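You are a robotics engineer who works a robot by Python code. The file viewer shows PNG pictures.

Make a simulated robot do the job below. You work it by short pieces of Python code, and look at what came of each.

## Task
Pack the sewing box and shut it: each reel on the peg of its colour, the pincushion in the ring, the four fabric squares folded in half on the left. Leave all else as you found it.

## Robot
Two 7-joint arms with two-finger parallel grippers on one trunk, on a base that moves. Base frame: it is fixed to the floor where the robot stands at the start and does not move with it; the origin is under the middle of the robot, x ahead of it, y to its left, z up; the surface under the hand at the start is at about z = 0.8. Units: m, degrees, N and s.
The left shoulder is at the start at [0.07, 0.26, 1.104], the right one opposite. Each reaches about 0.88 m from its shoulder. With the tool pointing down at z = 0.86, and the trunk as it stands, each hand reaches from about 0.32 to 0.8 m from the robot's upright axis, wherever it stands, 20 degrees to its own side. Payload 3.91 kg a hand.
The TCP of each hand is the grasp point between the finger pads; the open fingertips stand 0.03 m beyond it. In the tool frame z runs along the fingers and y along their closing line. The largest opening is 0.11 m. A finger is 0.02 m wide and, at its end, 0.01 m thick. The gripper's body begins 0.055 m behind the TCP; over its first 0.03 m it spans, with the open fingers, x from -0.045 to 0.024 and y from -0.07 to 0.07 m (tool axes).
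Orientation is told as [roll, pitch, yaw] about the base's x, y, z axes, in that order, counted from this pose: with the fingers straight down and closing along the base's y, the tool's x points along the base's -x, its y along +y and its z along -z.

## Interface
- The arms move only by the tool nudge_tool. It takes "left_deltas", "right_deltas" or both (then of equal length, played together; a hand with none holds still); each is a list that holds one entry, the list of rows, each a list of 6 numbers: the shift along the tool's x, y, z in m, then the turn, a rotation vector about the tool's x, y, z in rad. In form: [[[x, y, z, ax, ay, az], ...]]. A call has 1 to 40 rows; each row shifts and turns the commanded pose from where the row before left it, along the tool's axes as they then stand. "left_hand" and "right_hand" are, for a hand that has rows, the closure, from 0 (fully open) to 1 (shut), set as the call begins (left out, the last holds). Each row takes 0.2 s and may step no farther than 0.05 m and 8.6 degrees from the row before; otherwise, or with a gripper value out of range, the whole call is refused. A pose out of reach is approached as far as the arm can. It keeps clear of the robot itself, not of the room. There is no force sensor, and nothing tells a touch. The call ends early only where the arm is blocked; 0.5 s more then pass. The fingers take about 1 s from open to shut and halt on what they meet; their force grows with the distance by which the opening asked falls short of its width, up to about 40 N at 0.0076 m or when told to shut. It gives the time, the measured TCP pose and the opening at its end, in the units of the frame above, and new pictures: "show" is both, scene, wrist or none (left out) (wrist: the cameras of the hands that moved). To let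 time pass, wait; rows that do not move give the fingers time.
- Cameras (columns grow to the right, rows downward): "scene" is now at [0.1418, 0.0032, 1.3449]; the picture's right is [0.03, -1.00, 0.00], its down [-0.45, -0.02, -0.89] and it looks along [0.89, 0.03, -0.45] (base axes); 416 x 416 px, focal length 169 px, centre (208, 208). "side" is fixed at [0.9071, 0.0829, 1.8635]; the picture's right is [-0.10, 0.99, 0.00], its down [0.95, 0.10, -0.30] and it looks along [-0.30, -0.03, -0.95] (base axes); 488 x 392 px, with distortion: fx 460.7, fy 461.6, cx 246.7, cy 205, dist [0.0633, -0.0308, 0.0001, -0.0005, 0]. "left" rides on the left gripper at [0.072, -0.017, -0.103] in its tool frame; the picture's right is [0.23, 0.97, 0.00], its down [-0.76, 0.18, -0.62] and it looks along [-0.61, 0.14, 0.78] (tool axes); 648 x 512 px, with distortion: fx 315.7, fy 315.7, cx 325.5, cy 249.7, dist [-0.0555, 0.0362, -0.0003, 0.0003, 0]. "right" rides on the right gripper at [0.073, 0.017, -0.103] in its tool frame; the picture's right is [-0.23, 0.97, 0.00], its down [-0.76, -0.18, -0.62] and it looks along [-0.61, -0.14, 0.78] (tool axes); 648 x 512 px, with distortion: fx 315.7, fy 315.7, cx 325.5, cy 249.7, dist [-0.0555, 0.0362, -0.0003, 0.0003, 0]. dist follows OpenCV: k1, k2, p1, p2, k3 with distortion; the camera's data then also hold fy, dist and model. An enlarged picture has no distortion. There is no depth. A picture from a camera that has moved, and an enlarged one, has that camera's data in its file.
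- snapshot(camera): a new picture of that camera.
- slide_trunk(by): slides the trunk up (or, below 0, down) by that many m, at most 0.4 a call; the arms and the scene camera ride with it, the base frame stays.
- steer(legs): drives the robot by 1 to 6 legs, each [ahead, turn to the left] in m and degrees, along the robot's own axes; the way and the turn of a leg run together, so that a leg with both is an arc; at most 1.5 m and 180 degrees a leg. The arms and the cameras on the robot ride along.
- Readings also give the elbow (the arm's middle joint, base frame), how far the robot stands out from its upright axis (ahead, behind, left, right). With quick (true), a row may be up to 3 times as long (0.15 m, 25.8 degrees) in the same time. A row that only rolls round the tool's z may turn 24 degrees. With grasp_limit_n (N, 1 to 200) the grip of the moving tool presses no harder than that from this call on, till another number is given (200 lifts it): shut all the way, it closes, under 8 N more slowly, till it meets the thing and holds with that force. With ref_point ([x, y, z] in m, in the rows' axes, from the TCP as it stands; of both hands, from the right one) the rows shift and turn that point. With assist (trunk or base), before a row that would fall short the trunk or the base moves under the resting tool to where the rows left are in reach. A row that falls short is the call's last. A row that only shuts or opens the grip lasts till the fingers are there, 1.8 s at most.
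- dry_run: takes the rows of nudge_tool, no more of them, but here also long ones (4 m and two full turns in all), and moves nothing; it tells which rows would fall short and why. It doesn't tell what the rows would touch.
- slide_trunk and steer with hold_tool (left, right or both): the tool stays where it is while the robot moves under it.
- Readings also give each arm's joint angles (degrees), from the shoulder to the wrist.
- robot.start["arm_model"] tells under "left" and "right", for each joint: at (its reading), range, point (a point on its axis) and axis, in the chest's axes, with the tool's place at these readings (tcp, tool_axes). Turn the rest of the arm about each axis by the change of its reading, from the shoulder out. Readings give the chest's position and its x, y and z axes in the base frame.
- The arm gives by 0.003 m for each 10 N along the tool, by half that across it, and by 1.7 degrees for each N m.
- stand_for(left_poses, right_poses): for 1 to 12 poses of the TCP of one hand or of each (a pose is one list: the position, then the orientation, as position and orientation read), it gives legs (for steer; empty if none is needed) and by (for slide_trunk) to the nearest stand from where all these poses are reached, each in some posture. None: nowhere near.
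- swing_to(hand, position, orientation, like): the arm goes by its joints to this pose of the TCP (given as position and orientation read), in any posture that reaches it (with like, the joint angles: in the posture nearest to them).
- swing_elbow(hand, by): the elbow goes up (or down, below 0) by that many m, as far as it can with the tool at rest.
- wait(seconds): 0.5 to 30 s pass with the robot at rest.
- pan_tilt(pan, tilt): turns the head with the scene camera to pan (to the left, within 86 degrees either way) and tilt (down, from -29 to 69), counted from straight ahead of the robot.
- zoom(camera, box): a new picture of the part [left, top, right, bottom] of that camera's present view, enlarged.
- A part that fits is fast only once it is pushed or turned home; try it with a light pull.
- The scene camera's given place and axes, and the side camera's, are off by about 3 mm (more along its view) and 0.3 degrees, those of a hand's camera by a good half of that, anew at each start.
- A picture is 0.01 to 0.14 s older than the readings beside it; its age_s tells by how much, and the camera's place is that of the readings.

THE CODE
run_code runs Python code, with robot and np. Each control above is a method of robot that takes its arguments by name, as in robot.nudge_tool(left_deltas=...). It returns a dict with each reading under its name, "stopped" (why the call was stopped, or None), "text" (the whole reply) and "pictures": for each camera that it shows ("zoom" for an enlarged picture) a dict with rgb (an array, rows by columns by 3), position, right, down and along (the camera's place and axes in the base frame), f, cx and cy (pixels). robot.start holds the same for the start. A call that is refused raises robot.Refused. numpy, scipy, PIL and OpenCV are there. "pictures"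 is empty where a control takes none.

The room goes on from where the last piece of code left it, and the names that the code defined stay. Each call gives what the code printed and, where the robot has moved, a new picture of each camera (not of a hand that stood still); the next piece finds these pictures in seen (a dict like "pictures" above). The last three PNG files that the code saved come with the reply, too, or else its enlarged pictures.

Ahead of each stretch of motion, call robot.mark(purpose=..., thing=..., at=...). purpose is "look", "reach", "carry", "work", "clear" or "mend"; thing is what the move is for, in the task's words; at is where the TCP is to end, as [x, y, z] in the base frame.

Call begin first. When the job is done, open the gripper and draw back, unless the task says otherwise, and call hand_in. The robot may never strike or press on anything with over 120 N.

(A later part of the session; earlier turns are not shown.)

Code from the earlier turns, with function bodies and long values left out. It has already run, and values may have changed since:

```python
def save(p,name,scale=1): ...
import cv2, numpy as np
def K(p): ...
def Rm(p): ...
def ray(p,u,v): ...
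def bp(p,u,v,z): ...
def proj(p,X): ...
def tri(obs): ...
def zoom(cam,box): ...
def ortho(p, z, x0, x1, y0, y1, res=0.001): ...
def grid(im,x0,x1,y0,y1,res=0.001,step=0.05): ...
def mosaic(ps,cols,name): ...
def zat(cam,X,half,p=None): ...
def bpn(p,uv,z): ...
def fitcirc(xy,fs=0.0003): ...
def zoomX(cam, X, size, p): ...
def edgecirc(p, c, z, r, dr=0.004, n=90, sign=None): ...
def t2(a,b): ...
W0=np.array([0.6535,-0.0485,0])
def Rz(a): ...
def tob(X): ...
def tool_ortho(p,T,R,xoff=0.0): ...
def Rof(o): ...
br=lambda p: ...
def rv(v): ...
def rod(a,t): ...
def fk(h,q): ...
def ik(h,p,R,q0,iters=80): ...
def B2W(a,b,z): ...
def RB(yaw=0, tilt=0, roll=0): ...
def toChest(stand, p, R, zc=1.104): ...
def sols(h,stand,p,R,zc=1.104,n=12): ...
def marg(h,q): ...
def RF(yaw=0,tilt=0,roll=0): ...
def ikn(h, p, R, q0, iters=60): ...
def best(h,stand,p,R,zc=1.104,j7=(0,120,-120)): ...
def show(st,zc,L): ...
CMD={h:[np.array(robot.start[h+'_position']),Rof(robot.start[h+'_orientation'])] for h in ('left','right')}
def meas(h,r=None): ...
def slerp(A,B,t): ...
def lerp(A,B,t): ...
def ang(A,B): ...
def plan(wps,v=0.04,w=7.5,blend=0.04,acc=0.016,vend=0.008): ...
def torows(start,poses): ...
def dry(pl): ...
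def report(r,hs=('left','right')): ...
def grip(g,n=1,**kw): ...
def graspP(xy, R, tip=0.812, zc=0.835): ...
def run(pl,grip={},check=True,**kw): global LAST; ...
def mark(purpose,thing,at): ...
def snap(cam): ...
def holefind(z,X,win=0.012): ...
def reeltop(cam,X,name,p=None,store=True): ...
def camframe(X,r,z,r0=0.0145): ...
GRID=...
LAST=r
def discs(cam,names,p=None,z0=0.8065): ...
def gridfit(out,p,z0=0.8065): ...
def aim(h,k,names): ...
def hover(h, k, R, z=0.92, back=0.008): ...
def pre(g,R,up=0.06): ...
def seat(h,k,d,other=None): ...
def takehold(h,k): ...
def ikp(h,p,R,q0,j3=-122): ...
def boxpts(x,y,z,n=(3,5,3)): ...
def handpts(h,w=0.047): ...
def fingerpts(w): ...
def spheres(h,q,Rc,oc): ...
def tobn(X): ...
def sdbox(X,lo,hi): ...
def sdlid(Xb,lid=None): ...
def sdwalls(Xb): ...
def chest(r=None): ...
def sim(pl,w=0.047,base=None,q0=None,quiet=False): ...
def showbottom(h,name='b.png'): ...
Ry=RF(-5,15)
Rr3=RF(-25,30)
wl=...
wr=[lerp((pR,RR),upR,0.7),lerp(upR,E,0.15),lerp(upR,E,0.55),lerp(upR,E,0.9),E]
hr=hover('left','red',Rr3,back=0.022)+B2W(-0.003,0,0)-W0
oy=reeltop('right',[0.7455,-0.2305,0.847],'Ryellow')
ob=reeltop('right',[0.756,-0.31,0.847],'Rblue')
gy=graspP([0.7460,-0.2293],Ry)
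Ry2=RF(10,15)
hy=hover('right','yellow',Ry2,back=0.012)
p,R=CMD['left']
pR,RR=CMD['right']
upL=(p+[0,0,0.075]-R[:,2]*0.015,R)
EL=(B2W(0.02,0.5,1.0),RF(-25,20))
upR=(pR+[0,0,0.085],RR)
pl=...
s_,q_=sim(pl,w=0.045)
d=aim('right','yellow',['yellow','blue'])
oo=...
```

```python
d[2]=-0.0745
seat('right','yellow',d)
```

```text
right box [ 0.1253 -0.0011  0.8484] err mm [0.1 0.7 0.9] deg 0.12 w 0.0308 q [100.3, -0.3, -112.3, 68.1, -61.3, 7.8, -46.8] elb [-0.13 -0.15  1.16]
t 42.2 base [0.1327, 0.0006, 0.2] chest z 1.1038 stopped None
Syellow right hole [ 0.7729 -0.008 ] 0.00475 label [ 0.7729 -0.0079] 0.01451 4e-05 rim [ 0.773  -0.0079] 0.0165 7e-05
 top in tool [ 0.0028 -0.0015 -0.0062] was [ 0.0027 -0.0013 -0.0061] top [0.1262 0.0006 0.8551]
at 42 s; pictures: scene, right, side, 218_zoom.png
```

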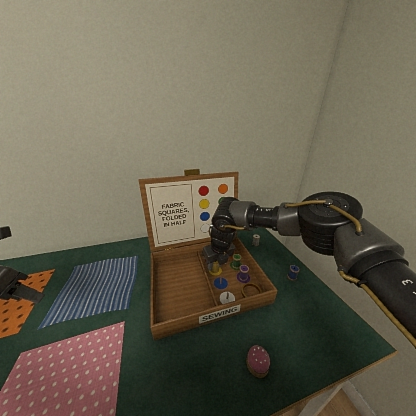

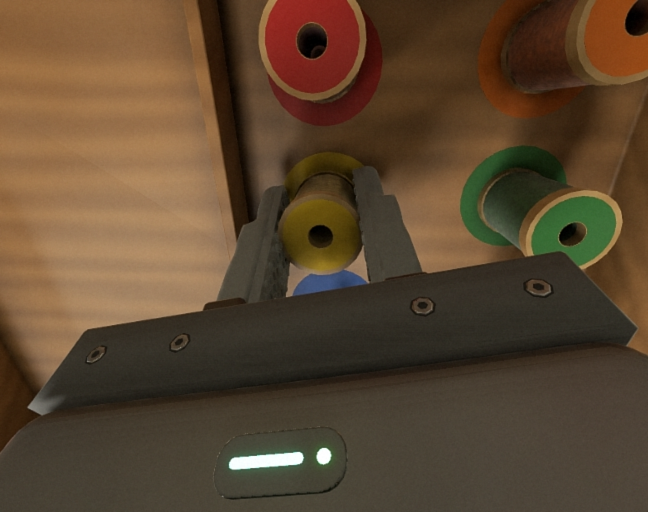

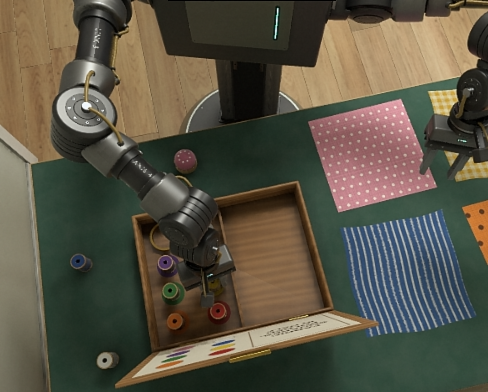

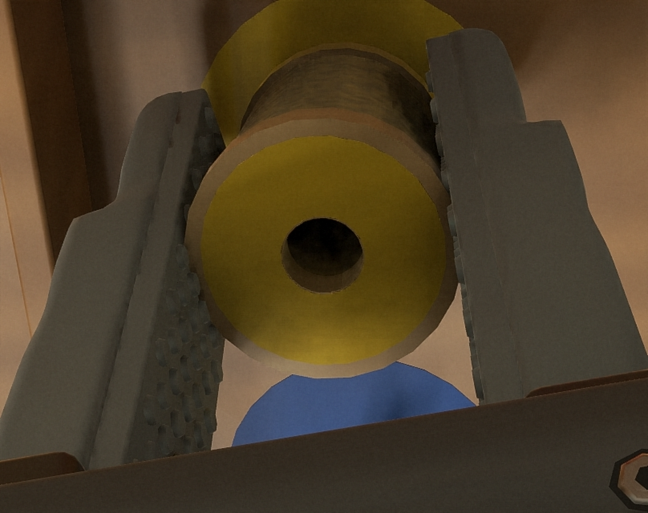

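```python
mark('clear','yellow reel',CMD['right'][0]+[0,0,0.07])
grip({'right':0.047})
Rb=RF(-5,15);gb=graspP(np.array([0.756,-0.3098])+0.0013*Rb[:2,1],Rb)
p,R=CMD['right']
pl=plan({'right':[(p+[0,0,0.075]-R[:,2]*0.005,R),(gb+[0,0,0.08]-Rb[:,2]*0.005,Rb),(gb,Rb)]},v=[0.03,0.045,0.025],blend=[0.025,0.03,0.02])
s_,q_=sim(pl)
mark('reach','blue reel',gb)
run(pl)
ob=reeltop('right',[0.756,-0.31,0.847],'Rblue');P,R=meas('right');t=R.T@(camframe(ob[0],ob[1],ob[3])-P);print(t)
assert abs(t[1])<0.005 and abs(t[0]-0.003)<0.004
grip({'right':0});takehold('right','blue')
Rb2=RF(10,15);hb=hover('right','blue',Rb2,back=0.012)
p,R=CMD['right']
pl=plan({'right':[(p+[0,0,0.085],R),(hb,Rb2)]},v=[0.03,0.045],blend=[0.03,0.02])
mark('carry','blue reel',hb)
run(pl)
d=aim('right','blue',['blue'])
for k in ('yellow','green'):
    oo=reeltop('right',B2W(*GRID[k],0.855)+[-0.002,-0.001,0],'S'+k,store=False);print(k,'top',tob(camframe(oo[0],oo[1],oo[3])))
```

```text
right box [ 0.1249 -0.0016  0.8478] err mm [-0.1  0.1  0.3] deg 0.16 w 0.0467 q [100.2, -0.2, -112.3, 68.2, -61.3, 7.7, -46.8] elb [-0.13 -0.15  1.16]
t 43.1 base [0.1327, 0.0006, 0.2] chest z 1.1038 stopped None
13 rows {'left lid': (0.304, 0), 'left body-wall': (0.28, 0), 'left finger-wall': (0.247, 0), 'left body z': (1.036, 1), 'left margin': (0.069, 0), 'right lid': (0.056, 0), 'right body-wall': (0.067, 12), 'right finger-wall': (0.013, 0), 'right body z': (0.882, 12), 'right margin': (21.0, 0), 'arms': (0.378, 0)} {'left': array([ 154.,   75., -127.,  139.,  -84.,   12.,  -35.]), 'right': array([ 106.,   36., -122.,   90.,  -56.,    3.,  -49.])}
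right box [ 0.0126 -0.2806  0.8407] err mm [-0.2  0.8 -0.3] deg 0.22 w 0.0467 q [103.8, 37.6, -117.3, 89.6, -59.4, 1.6, -51.1] elb [-0.27 -0.35  1.17]
t 46.1 base [0.1327, 0.0006, 0.2] chest z 1.1041 stopped None
Rblue right hole [ 0.7556 -0.3097] 0.00478 label [ 0.7557 -0.3098] 0.01453 3e-05 rim [ 0.7562 -0.3098] 0.01686 0.00019
[ 0.0031 -0.0005 -0.0059]
right box [ 0.0126 -0.2815  0.8405] err mm [ 0.1  0.  -0.5] deg 0.16 w 0.0317 q [103.8, 37.6, -117.3, 89.5, -59.4, 1.6, -51.2] elb [-0.27 -0.35  1.17]
t 47.5 base [0.1327, 0.0006, 0.2] chest z 1.1041 stopped None
Hblue right hole [ 0.7555 -0.3098] 0.00481 label [ 0.7556 -0.3097] 0.01461 4e-05 rim [ 0.7561 -0.3099] 0.017 0.00016
 hold {'top': array([ 0.0031, -0.0013, -0.0058]), 'dz': np.float64(0.04049999999999998)}
right box [ 0.0486 -0.0032  0.9204] err mm [-0.3  0.7  0.4] deg 0.22 w 0.0 q [109.8, 8.7, -106.8, 93.3, -66.5, 6.2, -32.5] elb [-0.16 -0.2   1.22]
t 50.2 base [0.1326, 0.0006, 0.2] chest z 1.1032 stopped None
Hblue right hole [ 0.6982 -0.0329] 0.00467 label [ 0.6987 -0.0318] 0.01441 0.00024 rim [ 0.699  -0.0319] 0.01718 0.00017
 top in tool [ 0.0016 -0.0048 -0.0055] was [ 0.0031 -0.0013 -0.0058]
 disc blue [ 0.7118 -0.029 ] box [0.0615 0.    ] 0.02601 inl 0.83
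 white peg at [ 0.6512 -0.0493] floor z 0.8066
 shift to seat [ 0.0134  0.0029 -0.0745] TCP z then 0.8458632708373524 by table 0.847
Syellow right hole [ 0.773  -0.0076] 0.00472 label [ 0.7731 -0.0076] 0.01448 4e-05 rim [ 0.773  -0.0076] 0.01648 5e-05
yellow top [0.1264 0.0008 0.8548]
Sgreen right hole [ 0.8013 -0.0966] 0.00474 label [ 0.8012 -0.0965] 0.0144 4e-05 rim [ 0.8013 -0.0965] 0.01645 9e-05
green top [ 0.1251 -0.093   0.8537]
at 50 s; pictures: scene, right, side, a.png
```

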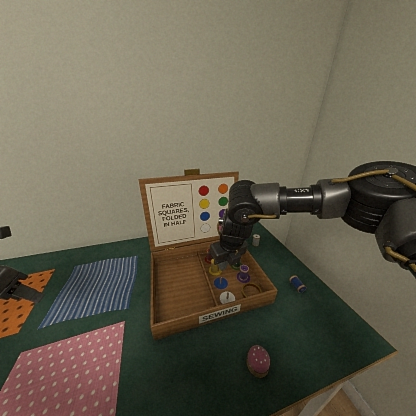

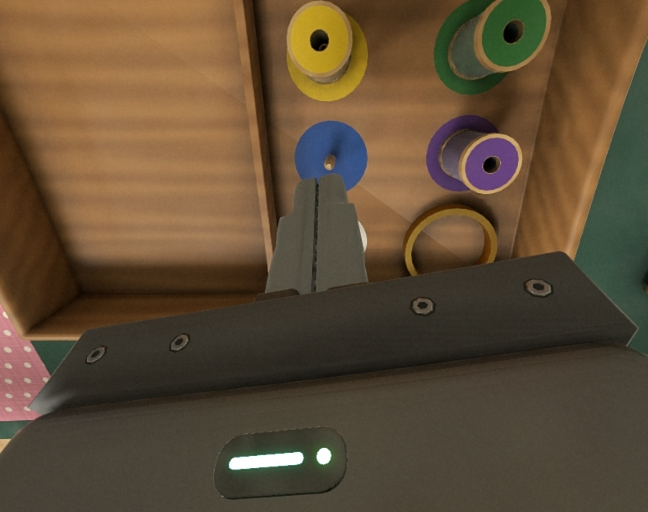

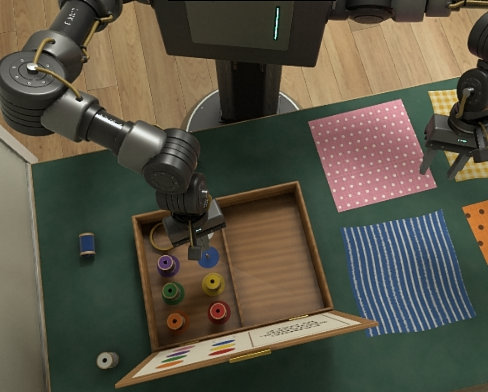

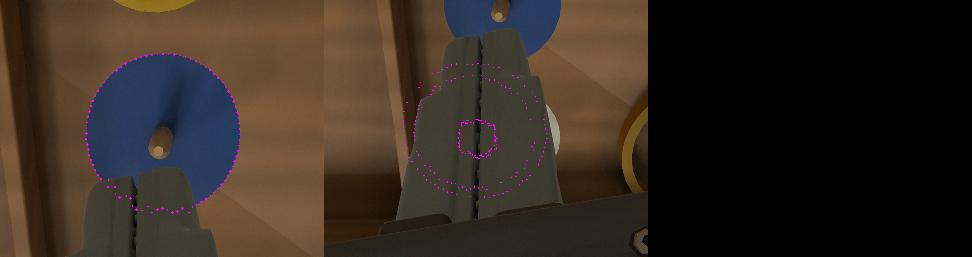

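```python
ps=snap('side');pc=snap('scene')
Xg=bp(ps,87,244,0.8165);print(Xg,tob(Xg))
zs=zoomX('side',Xg,0.08,ps);zc=zoomX('scene',Xg,0.08,pc)
Bx=(Xg[0]-0.05,Xg[0]+0.05,Xg[1]-0.05,Xg[1]+0.05)
mosaic([zs,zc,grid(ortho(zs,0.8165,*Bx,res=0.0002),*Bx,res=0.0002,step=0.01),grid(ortho(zc,0.8165,*Bx,res=0.0002),*Bx,res=0.0002,step=0.01)],2,'a.png')
pr_=snap('right');print(proj(pr_,Xg))
for r_ in (0.030,0.034):
    zr=zoomX('right',B2W(-0.004,-0.093,0.82),0.1,pr_)
save(zr,'b.png')
print(Bx)
```

```text
[ 0.7131 -0.3061  0.8165] [-0.0252 -0.2632  0.8165]
[[691.2477 269.3112]]
(np.float64(0.6630871952675779), np.float64(0.763087195267578), np.float64(-0.3560821196384481), np.float64(-0.2560821196384481))
at 50 s; pictures: a.png, b.png
```

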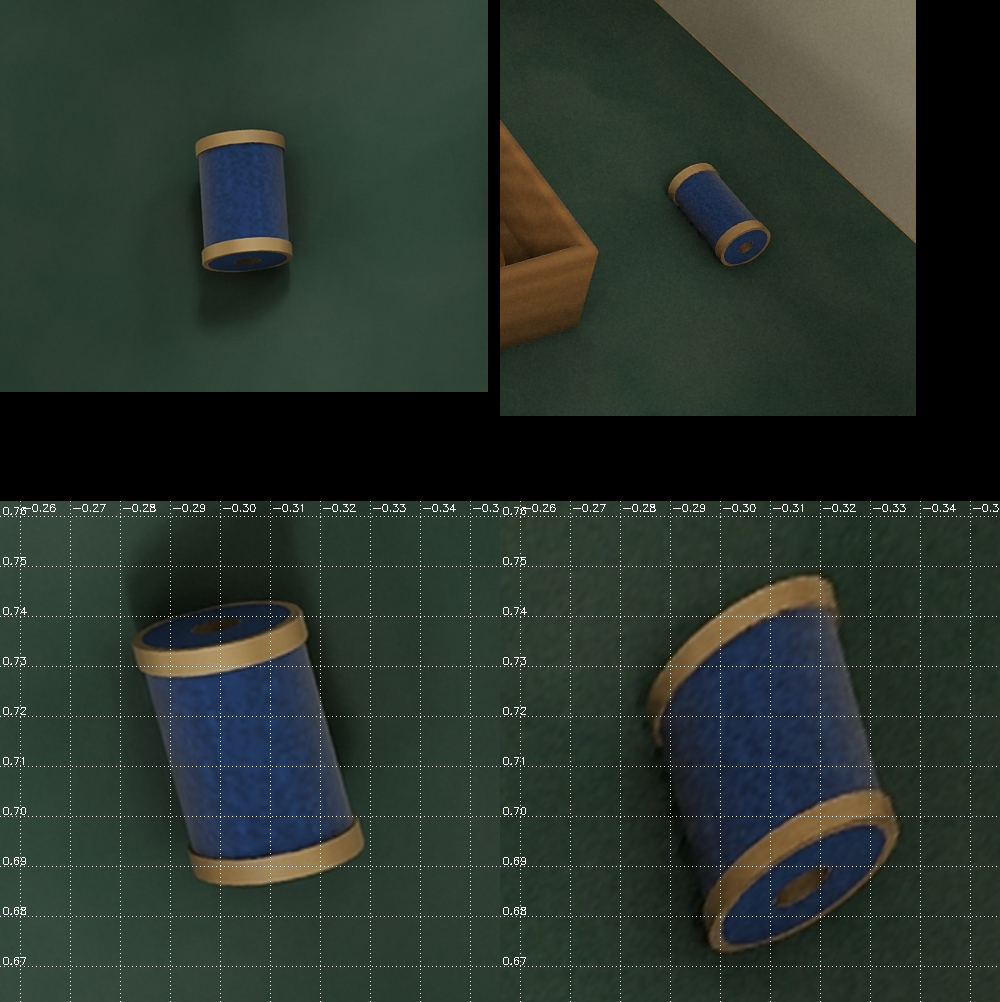

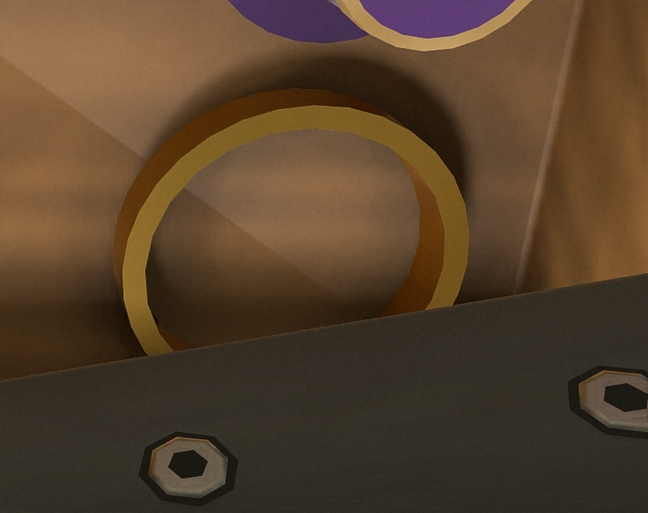

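```python
Cb=np.array([0.712,-0.3078,0.8165]);yb=-5
R1=RF(yb,50);g1=Cb+R1[:,2]*(0.009-0.03)
R2=RF(yb,-40);C2=Cb+[0,0,0.0068];g2=C2+R2[:,2]*(0.009-0.03)
pre1=g1+[0,0,0.05]-R1[:,2]*0.02
p,R=CMD['right']
pl=plan({'right':[(B2W(-0.03,-0.25,0.93),RF(yb,38)),(pre1,R1)]},v=[0.045,0.03],blend=0.04)
s_,q_=sim(pl,w=0.055)
full=plan({'right':[(B2W(-0.03,-0.25,0.93),RF(yb,38)),(pre1,R1),(g1,R1),(Cb+[0,0,0.06],RF(yb,5)),(g2,R2)]},v=0.045,blend=0.001)
sim(full,w=0.055);dry(full)
```

```text
10 rows {'left lid': (0.304, 1), 'left body-wall': (0.28, 7), 'left finger-wall': (0.244, 0), 'left body z': (1.036, 0), 'left margin': (0.073, 3), 'right lid': (0.146, 0), 'right body-wall': (0.087, 9), 'right finger-wall': (0.034, 3), 'right body z': (0.888, 9), 'right margin': (15.833, 9), 'arms': (0.394, 0)} {'left': array([ 154.,   75., -127.,  139.,  -84.,   13.,  -35.]), 'right': array([ 108.,   62., -122.,  128.,  -33.,  -39.,  -55.])}
22 rows {'left lid': (0.304, 1), 'left body-wall': (0.28, 19), 'left finger-wall': (0.244, 0), 'left body z': (1.036, 0), 'left margin': (0.073, 21), 'right lid': (0.147, 0), 'right body-wall': (0.043, 21), 'right finger-wall': (0.035, 3), 'right body z': (0.827, 9), 'right margin': (-1.0, 19), 'arms': (0.395, 0)} {'left': array([ 154.,   75., -127.,  139.,  -84.,   13.,  -35.]), 'right': array([ 101.,    7., -147.,   53.,  -84.,   54.,  -75.])}
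dry {'right': 22} right hand would fall short: row 20, 21 (row 20: joint 3, 5 at its end (1 is at the shoulder); short by 0.007 m and 8.0 degrees; the last pose is in reach with the trunk moved by 0.1 m; with assist the robot looks for a place from which the rows are in reach)
at 50 s; pictures: scene, side
```

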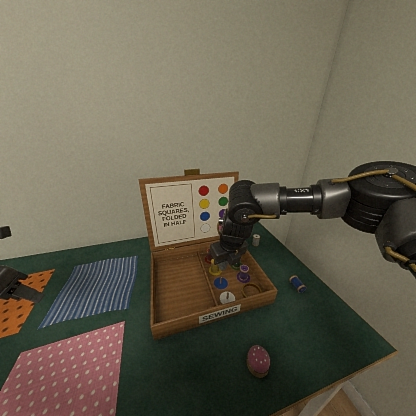

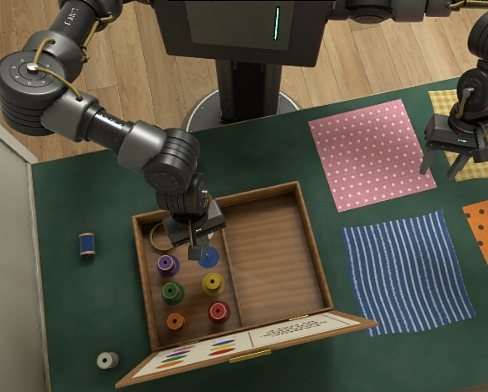

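```python
Rc,oc=chest()
for a,b in [(-0.05,-0.27),(-0.13,-0.24),(-0.17,-0.2)]:
    for y in (-60,-30,0,30,60):
        out=[]
        for t in (-38,-10,15):
            R=RF(y,t);g=B2W(a,b,0.8235)+R[:,2]*(-0.021)
            q,e=ikp('right',Rc.T@(g-oc),Rc.T@R,np.array([105,35,-122,90,-58,10,-45.-y]));q,e=ikp('right',Rc.T@(g-oc),Rc.T@R,q)
            out.append((t,round(marg('right',q)) if e<1e-3 else None,np.round(q) if t==-38 else ''))
        print(a,b,y,out)
```

```text
-0.05 -0.27 -60 [(-38, None, array([ 101.,   21., -147.,   51.,  -67.,   76.,  -24.])), (-10, 15, ''), (15, 13, '')]
-0.05 -0.27 -30 [(-38, None, array([ 102.,   14., -147.,   55.,  -74.,   66.,  -52.])), (-10, 10, ''), (15, 20, '')]
-0.05 -0.27 0 [(-38, None, array([ 102.,    8., -147.,   57.,  -84.,   51.,  -78.])), (-10, 7, ''), (15, 25, '')]
-0.05 -0.27 30 [(-38, None, array([ 104.,    3., -147.,   64.,  -84.,   38.,  -96.])), (-10, 6, ''), (15, 25, '')]
-0.05 -0.27 60 [(-38, 0, array([ 106.,    5., -141.,   78.,  -84.,   18., -107.])), (-10, 8, ''), (15, 25, '')]
-0.13 -0.24 -60 [(-38, 9, array([ 101.,   40., -122.,   80.,  -75.,   50.,  -13.])), (-10, 17, ''), (15, 10, '')]
-0.13 -0.24 -30 [(-38, 0, array([ 103.,   23., -136.,   71.,  -84.,   55.,  -48.])), (-10, 13, ''), (15, 16, '')]
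-0.13 -0.24 0 [(-38, 0, array([ 105.,   13., -143.,   75.,  -84.,   49.,  -68.])), (-10, 10, ''), (15, 18, '')]
-0.13 -0.24 30 [(-38, 0, array([ 107.,   10., -140.,   87.,  -84.,   33.,  -79.])), (-10, 9, ''), (15, 22, '')]
-0.13 -0.24 60 [(-38, 0, array([ 109.,   10., -136.,  104.,  -84.,   14.,  -87.])), (-10, 9, ''), (15, 25, '')]
-0.17 -0.2 -60 [(-38, 19, array([ 104.,   46., -122.,   98.,  -65.,   44.,    3.])), (-10, 19, ''), (15, 7, '')]
-0.17 -0.2 -30 [(-38, 1, array([ 102.,   32., -122.,   90.,  -83.,   45.,  -30.])), (-10, 16, ''), (15, 5, '')]
-0.17 -0.2 0 [(-38, 0, array([ 105.,   20., -131.,   92.,  -84.,   41.,  -52.])), (-10, 13, ''), (15, 6, '')]
-0.17 -0.2 30 [(-38, 0, array([ 108.,   13., -133.,  101.,  -84.,   30.,  -65.])), (-10, 11, ''), (15, 10, '')]
-0.17 -0.2 60 [(-38, 0, array([ 109.,    9., -132.,  115.,  -84.,   15.,  -74.])), (-10, 10, ''), (15, 16, '')]
at 50 s; pictures: none, as the robot has not moved
```

```python
R1=RF(yb,52);g1=Cb+R1[:,2]*(0.009-0.03);pre1=g1+[0,0,0.045]-R1[:,2]*0.015
R2=RF(-55,-38);C2=B2W(-0.14,-0.24,0.8236);g2=C2+R2[:,2]*(0.009-0.03)
full=plan({'right':[(B2W(-0.03,-0.25,0.93),RF(yb,38)),(pre1,R1),(g1,R1),(g1+[0,0,0.04],RF(yb,45)),(g2+[0,0,0.035],R2),(g2,R2)]},v=0.045,blend=0.001)
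sim(full,w=0.055);dry(full)
pl=plan({'right':[(B2W(-0.03,-0.25,0.93),RF(yb,38)),(pre1,R1)]},v=[0.045,0.03],blend=0.04)
mark('mend','blue reel',g1)
run(pl,{'right':0.056})
pr_=snap('right');zr=zoomX('right',Cb,0.08,pr_)
Bx=(Cb[0]-0.05,Cb[0]+0.05,Cb[1]-0.05,Cb[1]+0.05)
mosaic([zr,grid(ortho(zr,0.8165,*Bx,res=0.0002),*Bx,res=0.0002,step=0.01)],2,'a.png')
```

```text
24 rows {'left lid': (0.304, 1), 'left body-wall': (0.28, 19), 'left finger-wall': (0.244, 0), 'left body z': (1.036, 0), 'left margin': (0.073, 21), 'right lid': (0.147, 0), 'right body-wall': (0.054, 9), 'right finger-wall': (0.035, 2), 'right body z': (0.831, 9), 'right margin': (4.168, 21), 'arms': (0.395, 0)} {'left': array([ 154.,   75., -127.,  139.,  -84.,   13.,  -35.]), 'right': array([ 101.,   39., -122.,   80.,  -78.,   49.,  -18.])}
dry {'right': 24} every row is in reach
right box [-0.0547 -0.2619  0.8833] err mm [ 0.3  0.2 -0.4] deg 0.16 w 0.0561 q [96.4, 64.0, -111.1, 127.5, -32.1, -41.5, -61.1] elb [-0.42 -0.43  1.12]
t 52.6 base [0.1327, 0.0006, 0.2] chest z 1.1049 stopped None
at 53 s; pictures: scene, right, side, a.png
```

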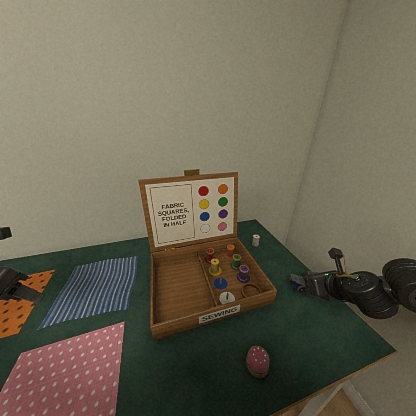

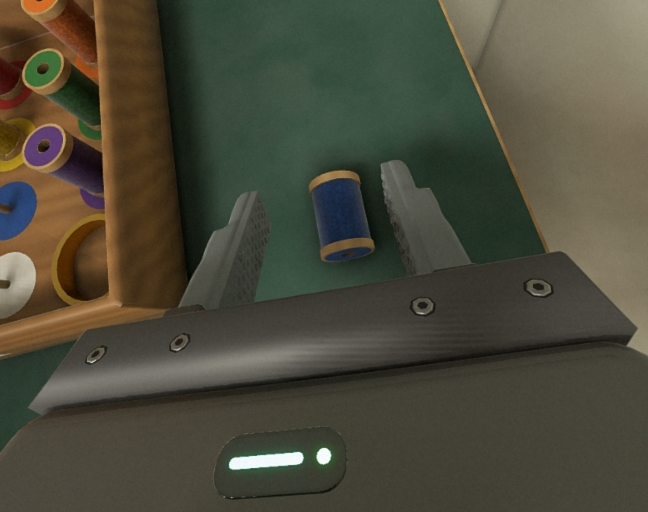

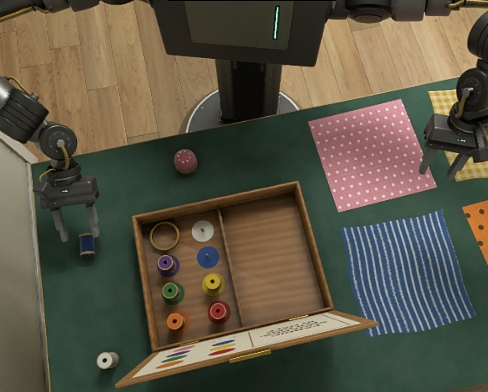

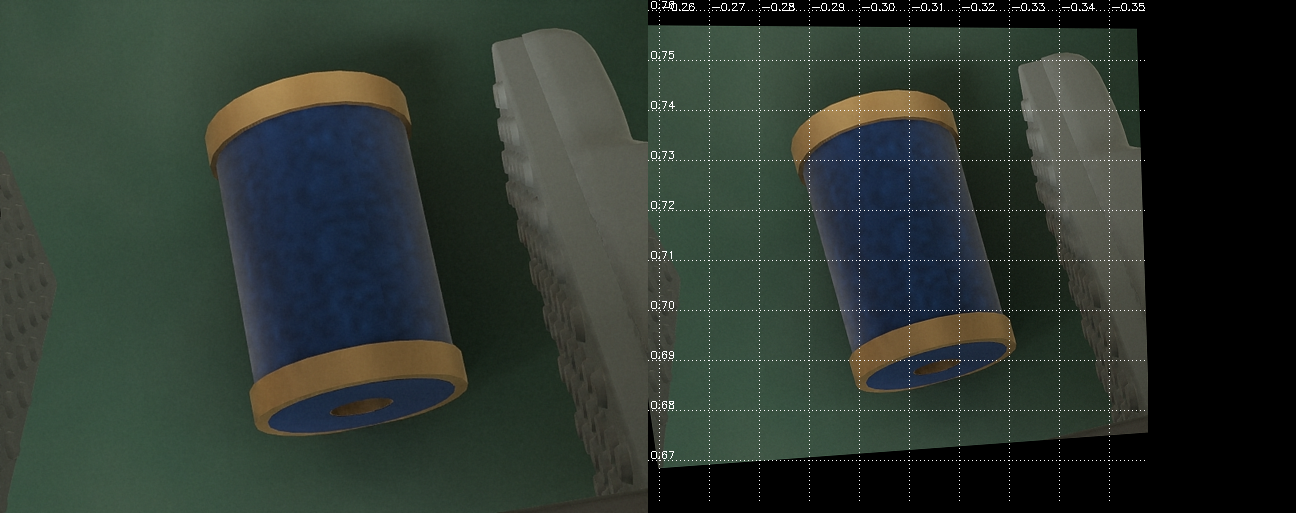

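```python
Cb=np.array([0.7114,-0.3106,0.8168]);yb=-3.3
R1=RF(yb,52);g1=Cb+R1[:,2]*(0.010-0.03)
run(plan({'right':[(g1,R1)]},v=0.02,vend=0.005))
grip({'right':0},grasp_limit_n=22)
zr=zoomX('right',Cb,0.08,snap('right'));zc=zoomX('scene',Cb+[-0.05,0,0.02],0.25,snap('scene'))
mosaic([zr,zc],2,'a.png')
```

```text
right box [-0.0444 -0.2659  0.8292] err mm [-0.4  0.   0.1] deg 0.40 w 0.0561 q [85.7, 63.3, -111.2, 121.3, -16.9, -40.6, -75.9] elb [-0.41 -0.43  1.08]
t 53.9 base [0.1327, 0.0006, 0.2] chest z 1.1049 stopped None
right box [-0.044  -0.266   0.8291] err mm [ 0.  0. -0.] deg 0.40 w 0.0317 q [85.6, 63.3, -111.1, 121.3, -16.9, -40.6, -75.9] elb [-0.41 -0.43  1.08]
t 55.5 base [0.1327, 0.0006, 0.2] chest z 1.1049 stopped None
at 56 s; pictures: scene, right, side, a.png
```

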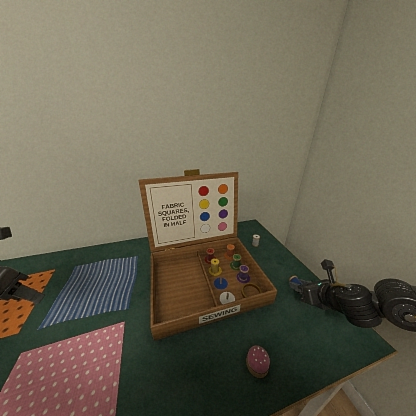

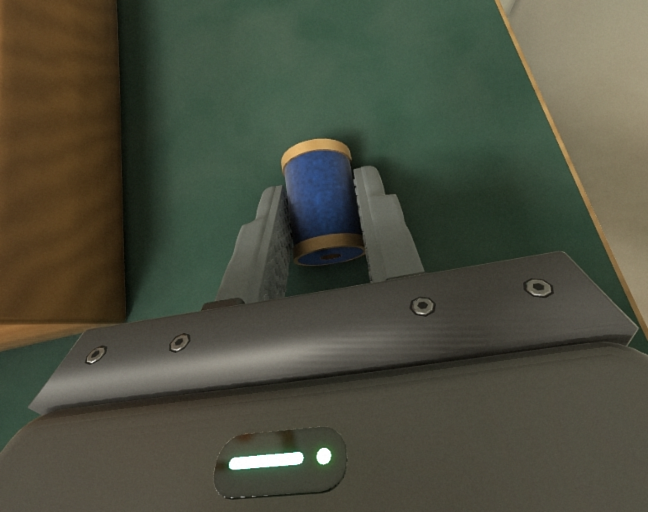

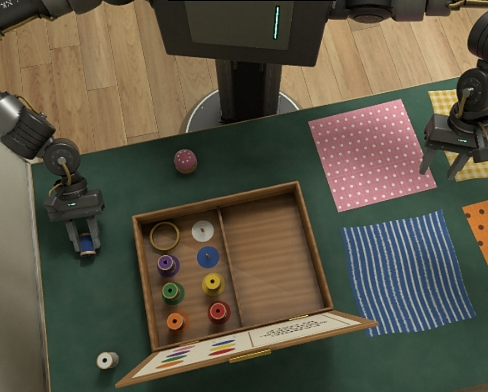

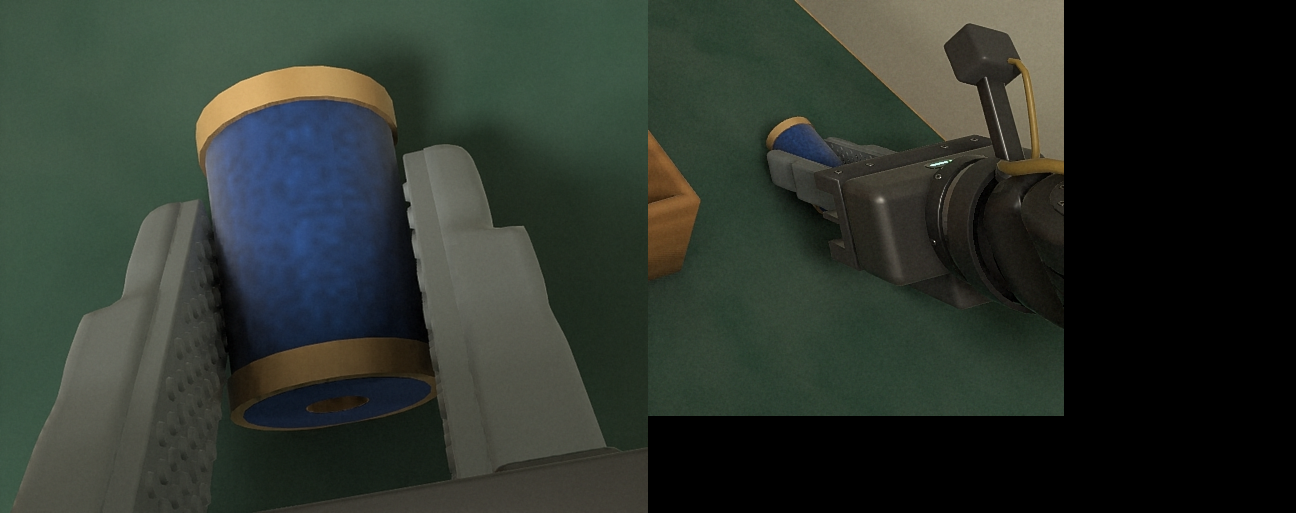

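```python
off=-0.02
def atC(C,R): return (C+R[:,2]*off,R)
wp=[atC(Cb+[0,0,0.025],RF(yb,48)),atC((Cb+C2)/2+[0,0,0.04],RF(-40,5)),atC(C2+[0,0,0.012],R2)]
pl=plan({'right':wp},v=[0.02,0.04,0.04],blend=0.03)
sim(pl,w=0.033)
run(pl)
P,R=meas('right');Cn=P-R[:,2]*off
o=reeltop('right',Cn+[0,0,0.023],'x',store=False);top=camframe(o[0],o[1],o[3]);print(tob(top),tob(Cn))
zr=zoomX('right',Cn,0.08,snap('right'));zc=zoomX('scene',Cn,0.15,snap('scene'))
im=zr['rgb'].copy();a=np.linspace(0,2*np.pi,120)
for dz,col in((0,(0,255,255)),(-0.046,(255,0,255))):
    for u,v in proj(zr,top+np.c_[0.0165*np.cos(a),0.0165*np.sin(a),np.full(120,dz)]): cv2.circle(im,(int(round(u)),int(round(v))),1,col,-1)
mosaic([im,zc],2,'a.png')
```

```text
16 rows {'left lid': (0.304, 0), 'left body-wall': (0.28, 0), 'left finger-wall': (0.253, 0), 'left body z': (1.036, 2), 'left margin': (0.065, 0), 'right lid': (0.275, 0), 'right body-wall': (0.061, 0), 'right finger-wall': (0.077, 6), 'right body z': (0.84, 0), 'right margin': (5.19, 15), 'arms': (0.578, 15)} {'left': array([ 154.,   75., -127.,  139.,  -84.,   12.,  -35.]), 'right': array([ 102.,   39., -122.,   81.,  -79.,   50.,  -18.])}
right box [-0.1325 -0.2498  0.8522] err mm [0.3 0.4 0.8] deg 0.41 w 0.0317 q [104.8, 38.8, -126.7, 82.8, -73.8, 51.6, -15.3] elb [-0.28 -0.36  1.17]
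t 59.3 base [0.1327, 0.0006, 0.2] chest z 1.1048 stopped None
x right hole [ 0.6194 -0.3427] 0.00439 label [ 0.6186 -0.3431] 0.01373 0.00026 rim [ 0.619  -0.3432] 0.01597 0.00015
[-0.1293 -0.2633  0.8577] [-0.1395 -0.2398  0.8364]
at 59 s; pictures: scene, right, side, a.png
```

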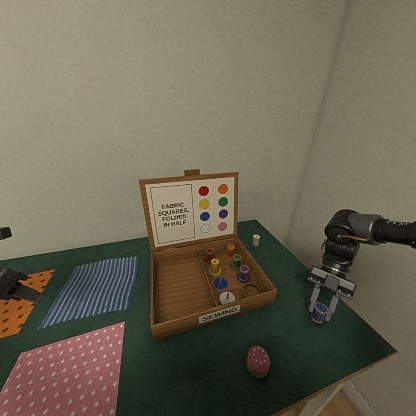

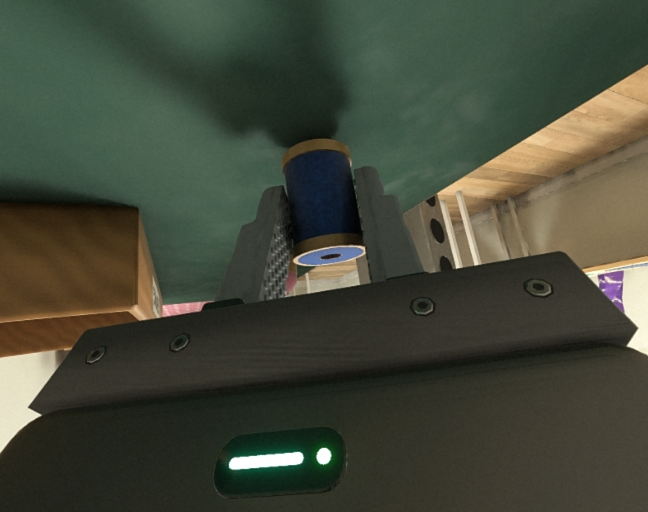

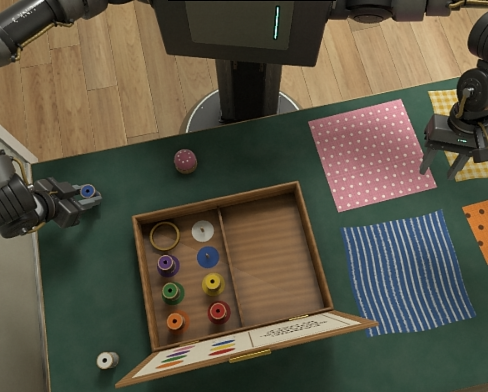

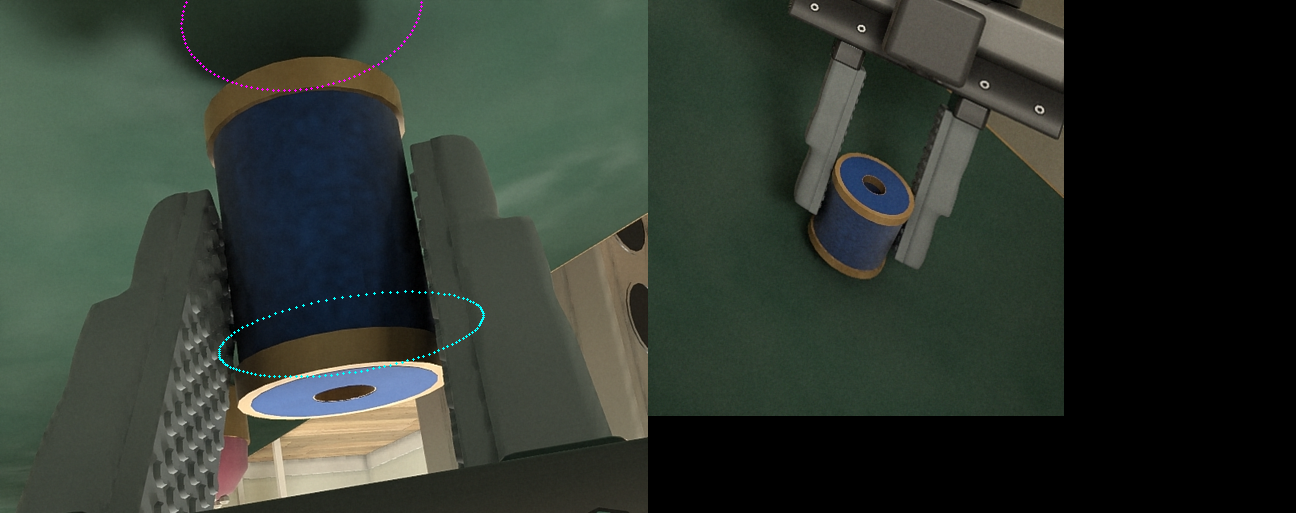

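```python
p,R=CMD['right']
run(plan({'right':[(p+[0,0,-0.0128],R)]},v=0.008,vend=0.003))
grip({'right':0.052})
Rb=RF(-50,15);gb=graspP(C2[:2],Rb,tip=0.809,zc=0.832)
pl=plan({'right':[(gb,Rb)]},v=0.04)
sim(pl)
run(pl)
ob=reeltop('right',[*C2[:2],0.847],'Rblue2');P,R=meas('right');t=R.T@(camframe(ob[0],ob[1],ob[3])-P);print(t)
```

```text
right box [-0.133  -0.2495  0.8404] err mm [-0.3  0.5  1.8] deg 0.32 w 0.0317 q [103.3, 38.7, -126.6, 82.2, -72.9, 50.8, -15.3] elb [-0.27 -0.36  1.16]
t 60.1 base [0.1327, 0.0006, 0.2] chest z 1.1049 stopped None
right box [-0.133  -0.2493  0.8383] err mm [-0.3  0.7 -0.3] deg 0.32 w 0.0517 q [103.1, 38.7, -126.5, 82.2, -72.8, 50.7, -15.3] elb [-0.27 -0.36  1.16]
t 60.9 base [0.1327, 0.0006, 0.2] chest z 1.1047 stopped None
9 rows {'left lid': (0.304, 0), 'left body-wall': (0.28, 0), 'left finger-wall': (0.247, 0), 'left body z': (1.036, 2), 'left margin': (0.063, 0), 'right lid': (0.31, 0), 'right body-wall': (0.067, 8), 'right finger-wall': (0.086, 7), 'right body z': (0.853, 0), 'right margin': (8.741, 0), 'arms': (0.579, 0)} {'left': array([ 154.,   75., -127.,  139.,  -84.,   12.,  -35.]), 'right': array([ 110.,   42., -122.,  127.,  -72.,  -13.,   24.])}
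right box [-0.1406 -0.2383  0.8383] err mm [0.3 0.6 0.3] deg 0.40 w 0.0517 q [110.5, 41.6, -122.9, 127.1, -71.4, -12.8, 23.5] elb [-0.3  -0.37  1.19]
t 63.0 base [0.1327, 0.0006, 0.2] chest z 1.1039 stopped None
Rblue2 right hole [ 0.5962 -0.3192] 0.00484 label [ 0.5963 -0.3193] 0.01448 4e-05 rim [ 0.5966 -0.3197] 0.0168 0.0002
[ 0.0026 -0.0002 -0.0082]
at 63 s; pictures: scene, right, side, 276_zoom.png
```

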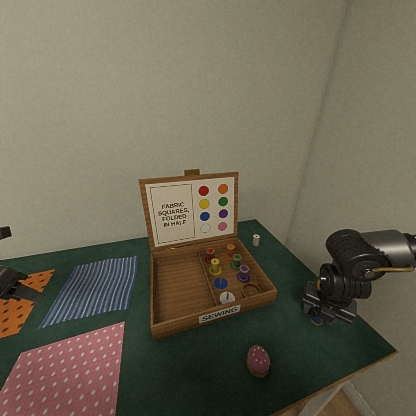

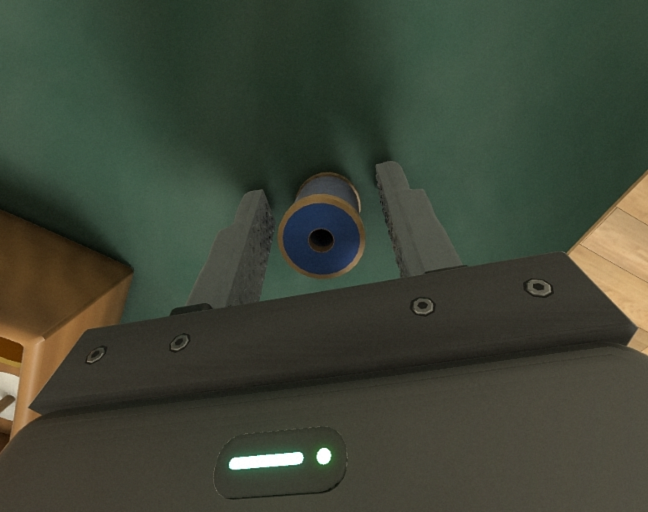

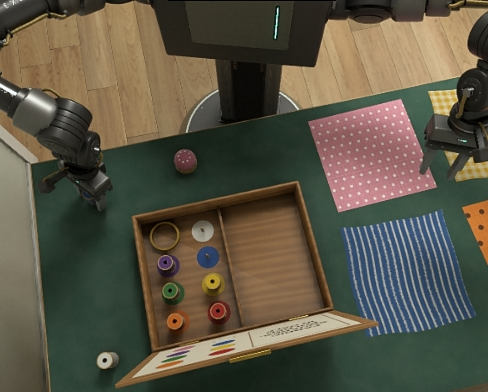

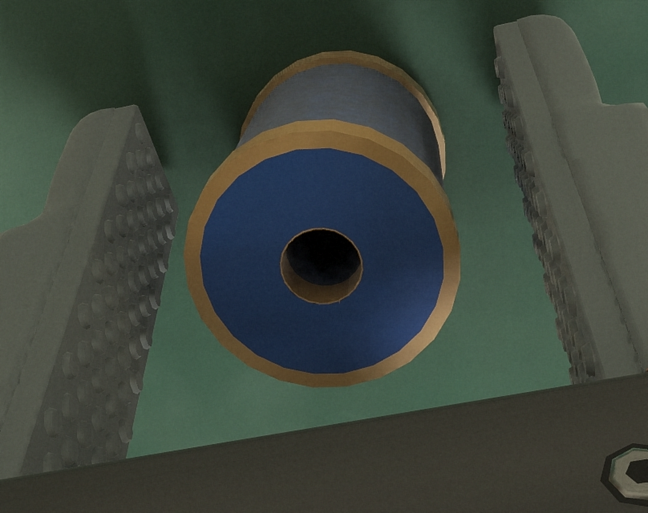

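```python
grip({'right':0},grasp_limit_n=26);takehold('right','blue')
Rb2=RF(5,15);hb=hover('right','blue',Rb2,z=0.917,back=0.012)
p,R=CMD['right']
pl=plan({'right':[(p+[0,0,0.08],R),(hb,Rb2)]},v=[0.025,0.04],blend=[0.025,0.02])
mark('carry','blue reel',hb)
run(pl)
d=aim('right','blue',['blue'])
```

```text
right box [-0.1405 -0.2382  0.838 ] err mm [0.3 0.7 0. ] deg 0.39 w 0.0317 q [110.4, 41.5, -122.9, 127.1, -71.5, -12.9, 23.6] elb [-0.3  -0.37  1.19]
t 64.4 base [0.1327, 0.0006, 0.2] chest z 1.1039 stopped None
Hblue right hole [ 0.5957 -0.3183] 0.0049 label [ 0.5958 -0.3184] 0.01465 4e-05 rim [ 0.5962 -0.3189] 0.01712 0.00014
 hold {'top': array([ 0.0025, -0.0004, -0.0087]), 'dz': np.float64(0.03799999999999992)}
right box [ 0.0502 -0.0011  0.9176] err mm [0.3 0.8 0.6] deg 0.27 w 0.0317 q [113.5, 6.2, -113.8, 93.9, -60.5, 8.4, -24.6] elb [-0.17 -0.18  1.24]
t 67.3 base [0.1326, 0.0006, 0.2] chest z 1.104 stopped None
Hblue right hole [ 0.7008 -0.0324] 0.00483 label [ 0.7009 -0.0323] 0.01449 4e-05 rim [ 0.7015 -0.0323] 0.0169 0.00015
 top in tool [ 0.0023 -0.0014 -0.0087] was [ 0.0025 -0.0004 -0.0087]
 disc blue [ 0.712  -0.0289] box [0.0617 0.    ] 0.02598 inl 0.64
 white peg at [ 0.6513 -0.0492] floor z 0.8063
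 shift to seat [ 0.0111  0.0034 -0.0753] TCP z then 0.8423010464276739 by table 0.8444999999999999
at 67 s; pictures: scene, right, side, a.png
```

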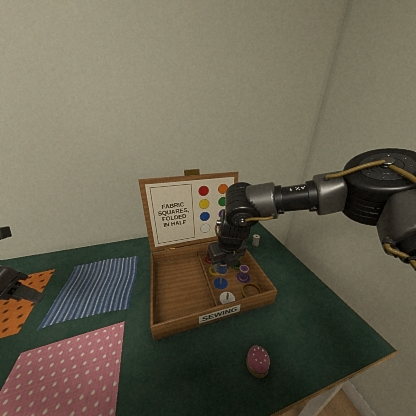

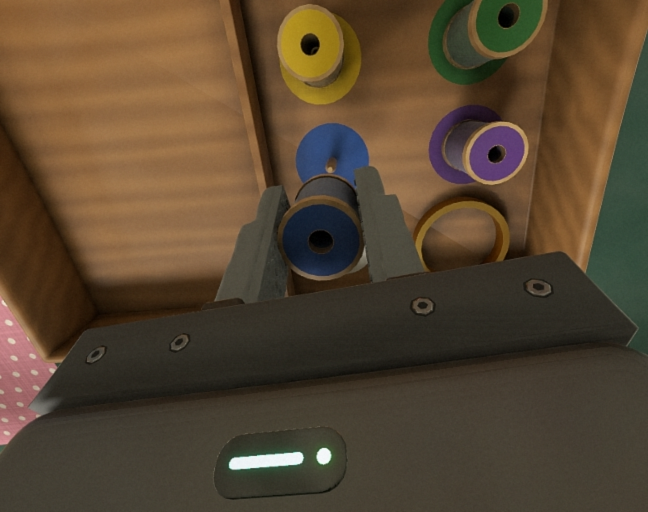

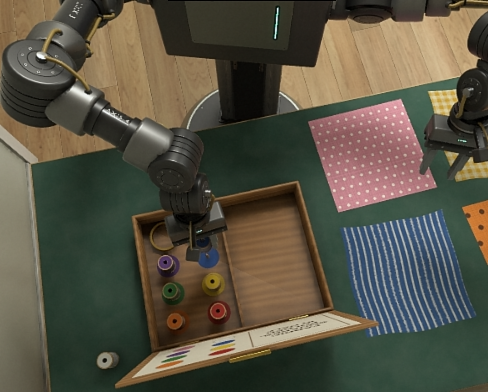

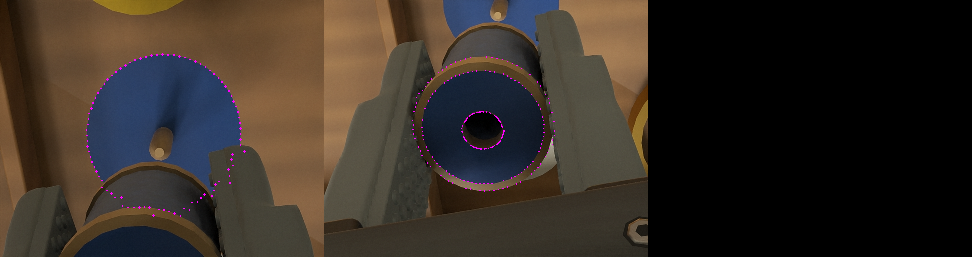

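```python
r_=robot.snapshot(camera='right');print(r_['text'][:900])
print(LAST['time_s'],tob(CMD['right'][0]),d)
d=aim('right','blue',['blue'])
save(r_['pictures']['right'],'b.png')
```

```text
taken
67.3 [ 0.0497 -0.0018  0.917 ] [ 0.0111  0.0034 -0.0753]
Hblue right hole [ 0.7008 -0.0324] 0.00483 label [ 0.7009 -0.0324] 0.01448 3e-05 rim [ 0.7015 -0.0323] 0.01688 0.00016
 top in tool [ 0.0022 -0.0014 -0.0087] was [ 0.0025 -0.0004 -0.0087]
 disc blue [ 0.712  -0.0289] box [0.0617 0.    ] 0.02597 inl 0.67
 white peg at [ 0.6513 -0.0492] floor z 0.8062
 shift to seat [ 0.0111  0.0035 -0.0753] TCP z then 0.8422970512445799 by table 0.8444999999999999
at 67 s; pictures: a.png, b.png
```

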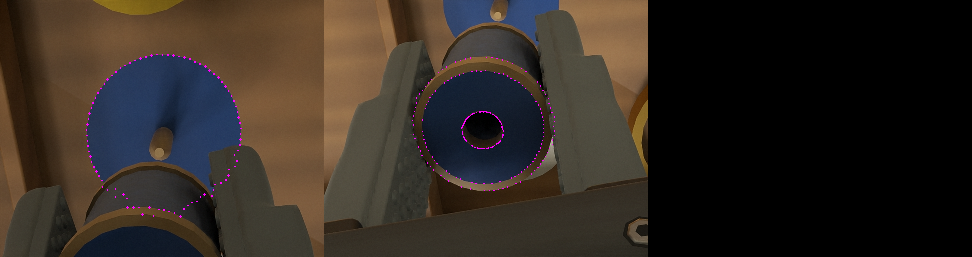

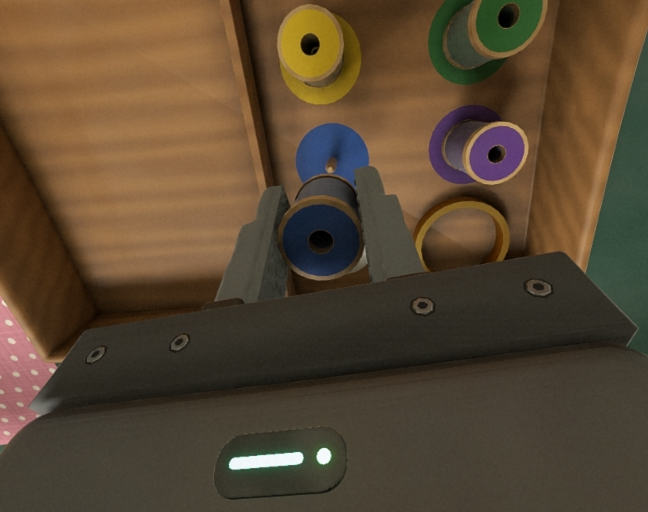

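```python
ZRING=zoomX('right',B2W(-0.004,-0.093,0.82),0.1,snap('right'))
d[2]=-0.0745
seat('right','blue',d)
p,R=CMD['right']
for t in (24,28,32):
    Rw=RF(-15,t);gw=graspP([0.9545,-0.2108],Rw,tip=0.813,zc=0.836)
    pl=plan({'right':[(p+[0,0,0.075]-R[:,2]*0.005,R),(B2W(0.15,-0.235,0.925),RF(-10,t)),(pre(gw,Rw,0.05),Rw),(gw,Rw)]},v=[0.03,0.045,0.04,0.025],blend=[0.025,0.05,0.02,0.02])
    print(t);s_,q_=sim(pl);dry(pl)
    Rw2=RF(0,t);sim({'right':[(graspP(B2W(-0.002,0,0)[:2],Rw2,tip=0.813,zc=0.836)+[0,0,0.007],Rw2)]},w=0.045)
```

```text
right box [ 0.0614 -0.0011  0.8459] err mm [-0.3  0.9  1.4] deg 0.14 w 0.0317 q [105.5, 4.4, -117.1, 89.6, -57.0, 2.3, -27.3] elb [-0.15 -0.18  1.19]
t 69.1 base [0.1327, 0.0006, 0.2] chest z 1.1041 stopped None
Sblue right hole [ 0.7113 -0.0287] 0.00483 label [ 0.7115 -0.0287] 0.0145 3e-05 rim [ 0.7121 -0.0287] 0.01688 0.00017
 top in tool [ 0.0023 -0.0014 -0.0088] was [ 0.0025 -0.0004 -0.0087] top [0.0613 0.0004 0.855 ]
24
14 rows {'left lid': (0.304, 0), 'left body-wall': (0.28, 0), 'left finger-wall': (0.247, 0), 'left body z': (1.036, 2), 'left margin': (0.064, 0), 'right lid': (0.035, 13), 'right body-wall': (0.022, 13), 'right finger-wall': (0.012, 0), 'right body z': (0.871, 13), 'right margin': (-1.0, 11), 'arms': (0.376, 1)} {'left': array([ 154.,   75., -127.,  139.,  -84.,   12.,  -35.]), 'right': array([  92.,   -2., -147.,   21.,  -37.,   37.,  -39.])}
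dry {'right': 14} right hand would fall short: row 13 (row 13: joint 3 at its end (1 is at the shoulder); short by 0.012 m and 0.0 degrees; another posture of the arm reaches the last pose; with assist the robot looks for a place from which the rows are in reach)
1 rows {'left lid': (0.304, 0), 'left body-wall': (0.28, 0), 'left finger-wall': (0.248, 0), 'left body z': (1.036, 0), 'left margin': (0.064, 0), 'right lid': (0.206, 0), 'right body-wall': (0.024, 0), 'right finger-wall': (0.01, 0), 'right body z': (0.879, 0), 'right margin': (25.0, 0), 'arms': (0.376, 0)} {'left': array([ 154.,   75., -127.,  139.,  -84.,   12.,  -35.]), 'right': array([ 111.,    7., -122.,  113.,  -53.,  -16.,   -6.])}
28
14 rows {'left lid': (0.304, 0), 'left body-wall': (0.28, 0), 'left finger-wall': (0.247, 0), 'left body z': (1.036, 2), 'left margin': (0.064, 0), 'right lid': (0.037, 13), 'right body-wall': (0.022, 13), 'right finger-wall': (0.012, 0), 'right body z': (0.867, 13), 'right margin': (10.518, 13), 'arms': (0.376, 1)} {'left': array([ 154.,   75., -127.,  139.,  -84.,   12.,  -35.]), 'right': array([  89.,   -3., -136.,   13.,  -44.,   30.,  -51.])}
dry {'right': 14} every row is in reach
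1 rows {'left lid': (0.304, 0), 'left body-wall': (0.28, 0), 'left finger-wall': (0.248, 0), 'left body z': (1.036, 0), 'left margin': (0.064, 0), 'right lid': (0.215, 0), 'right body-wall': (0.021, 0), 'right finger-wall': (0.01, 0), 'right body z': (0.874, 0), 'right margin': (25.0, 0), 'arms': (0.379, 0)} {'left': array([ 154.,   75., -127.,  139.,  -84.,   12.,  -35.]), 'right': array([ 110.,    7., -122.,  115.,  -54.,  -22.,   -4.])}
32
14 rows {'left lid': (0.304, 0), 'left body-wall': (0.28, 0), 'left finger-wall': (0.247, 0), 'left body z': (1.036, 2), 'left margin': (0.064, 0), 'right lid': (0.036, 13), 'right body-wall': (0.02, 13), 'right finger-wall': (0.012, 0), 'right body z': (0.861, 13), 'right margin': (25.0, 0), 'arms': (0.376, 1)} {'left': array([ 154.,   75., -127.,  139.,  -84.,   12.,  -35.]), 'right': array([  92.,    5., -122.,   30.,  -45.,   12.,  -54.])}
dry {'right': 14} every row is in reach
1 rows {'left lid': (0.304, 0), 'left body-wall': (0.28, 0), 'left finger-wall': (0.248, 0), 'left body z': (1.036, 0), 'left margin': (0.064, 0), 'right lid': (0.223, 0), 'right body-wall': (0.019, 0), 'right finger-wall': (0.01, 0), 'right body z': (0.868, 0), 'right margin': (25.034, 0), 'arms': (0.382, 0)} {'left': array([ 154.,   75., -127.,  139.,  -84.,   12.,  -35.]), 'right': array([ 109.,    7., -122.,  117.,  -54.,  -28.,   -3.])}
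at 69 s; pictures: scene, right, side, 292_zoom.png, 296_zoom.png
```

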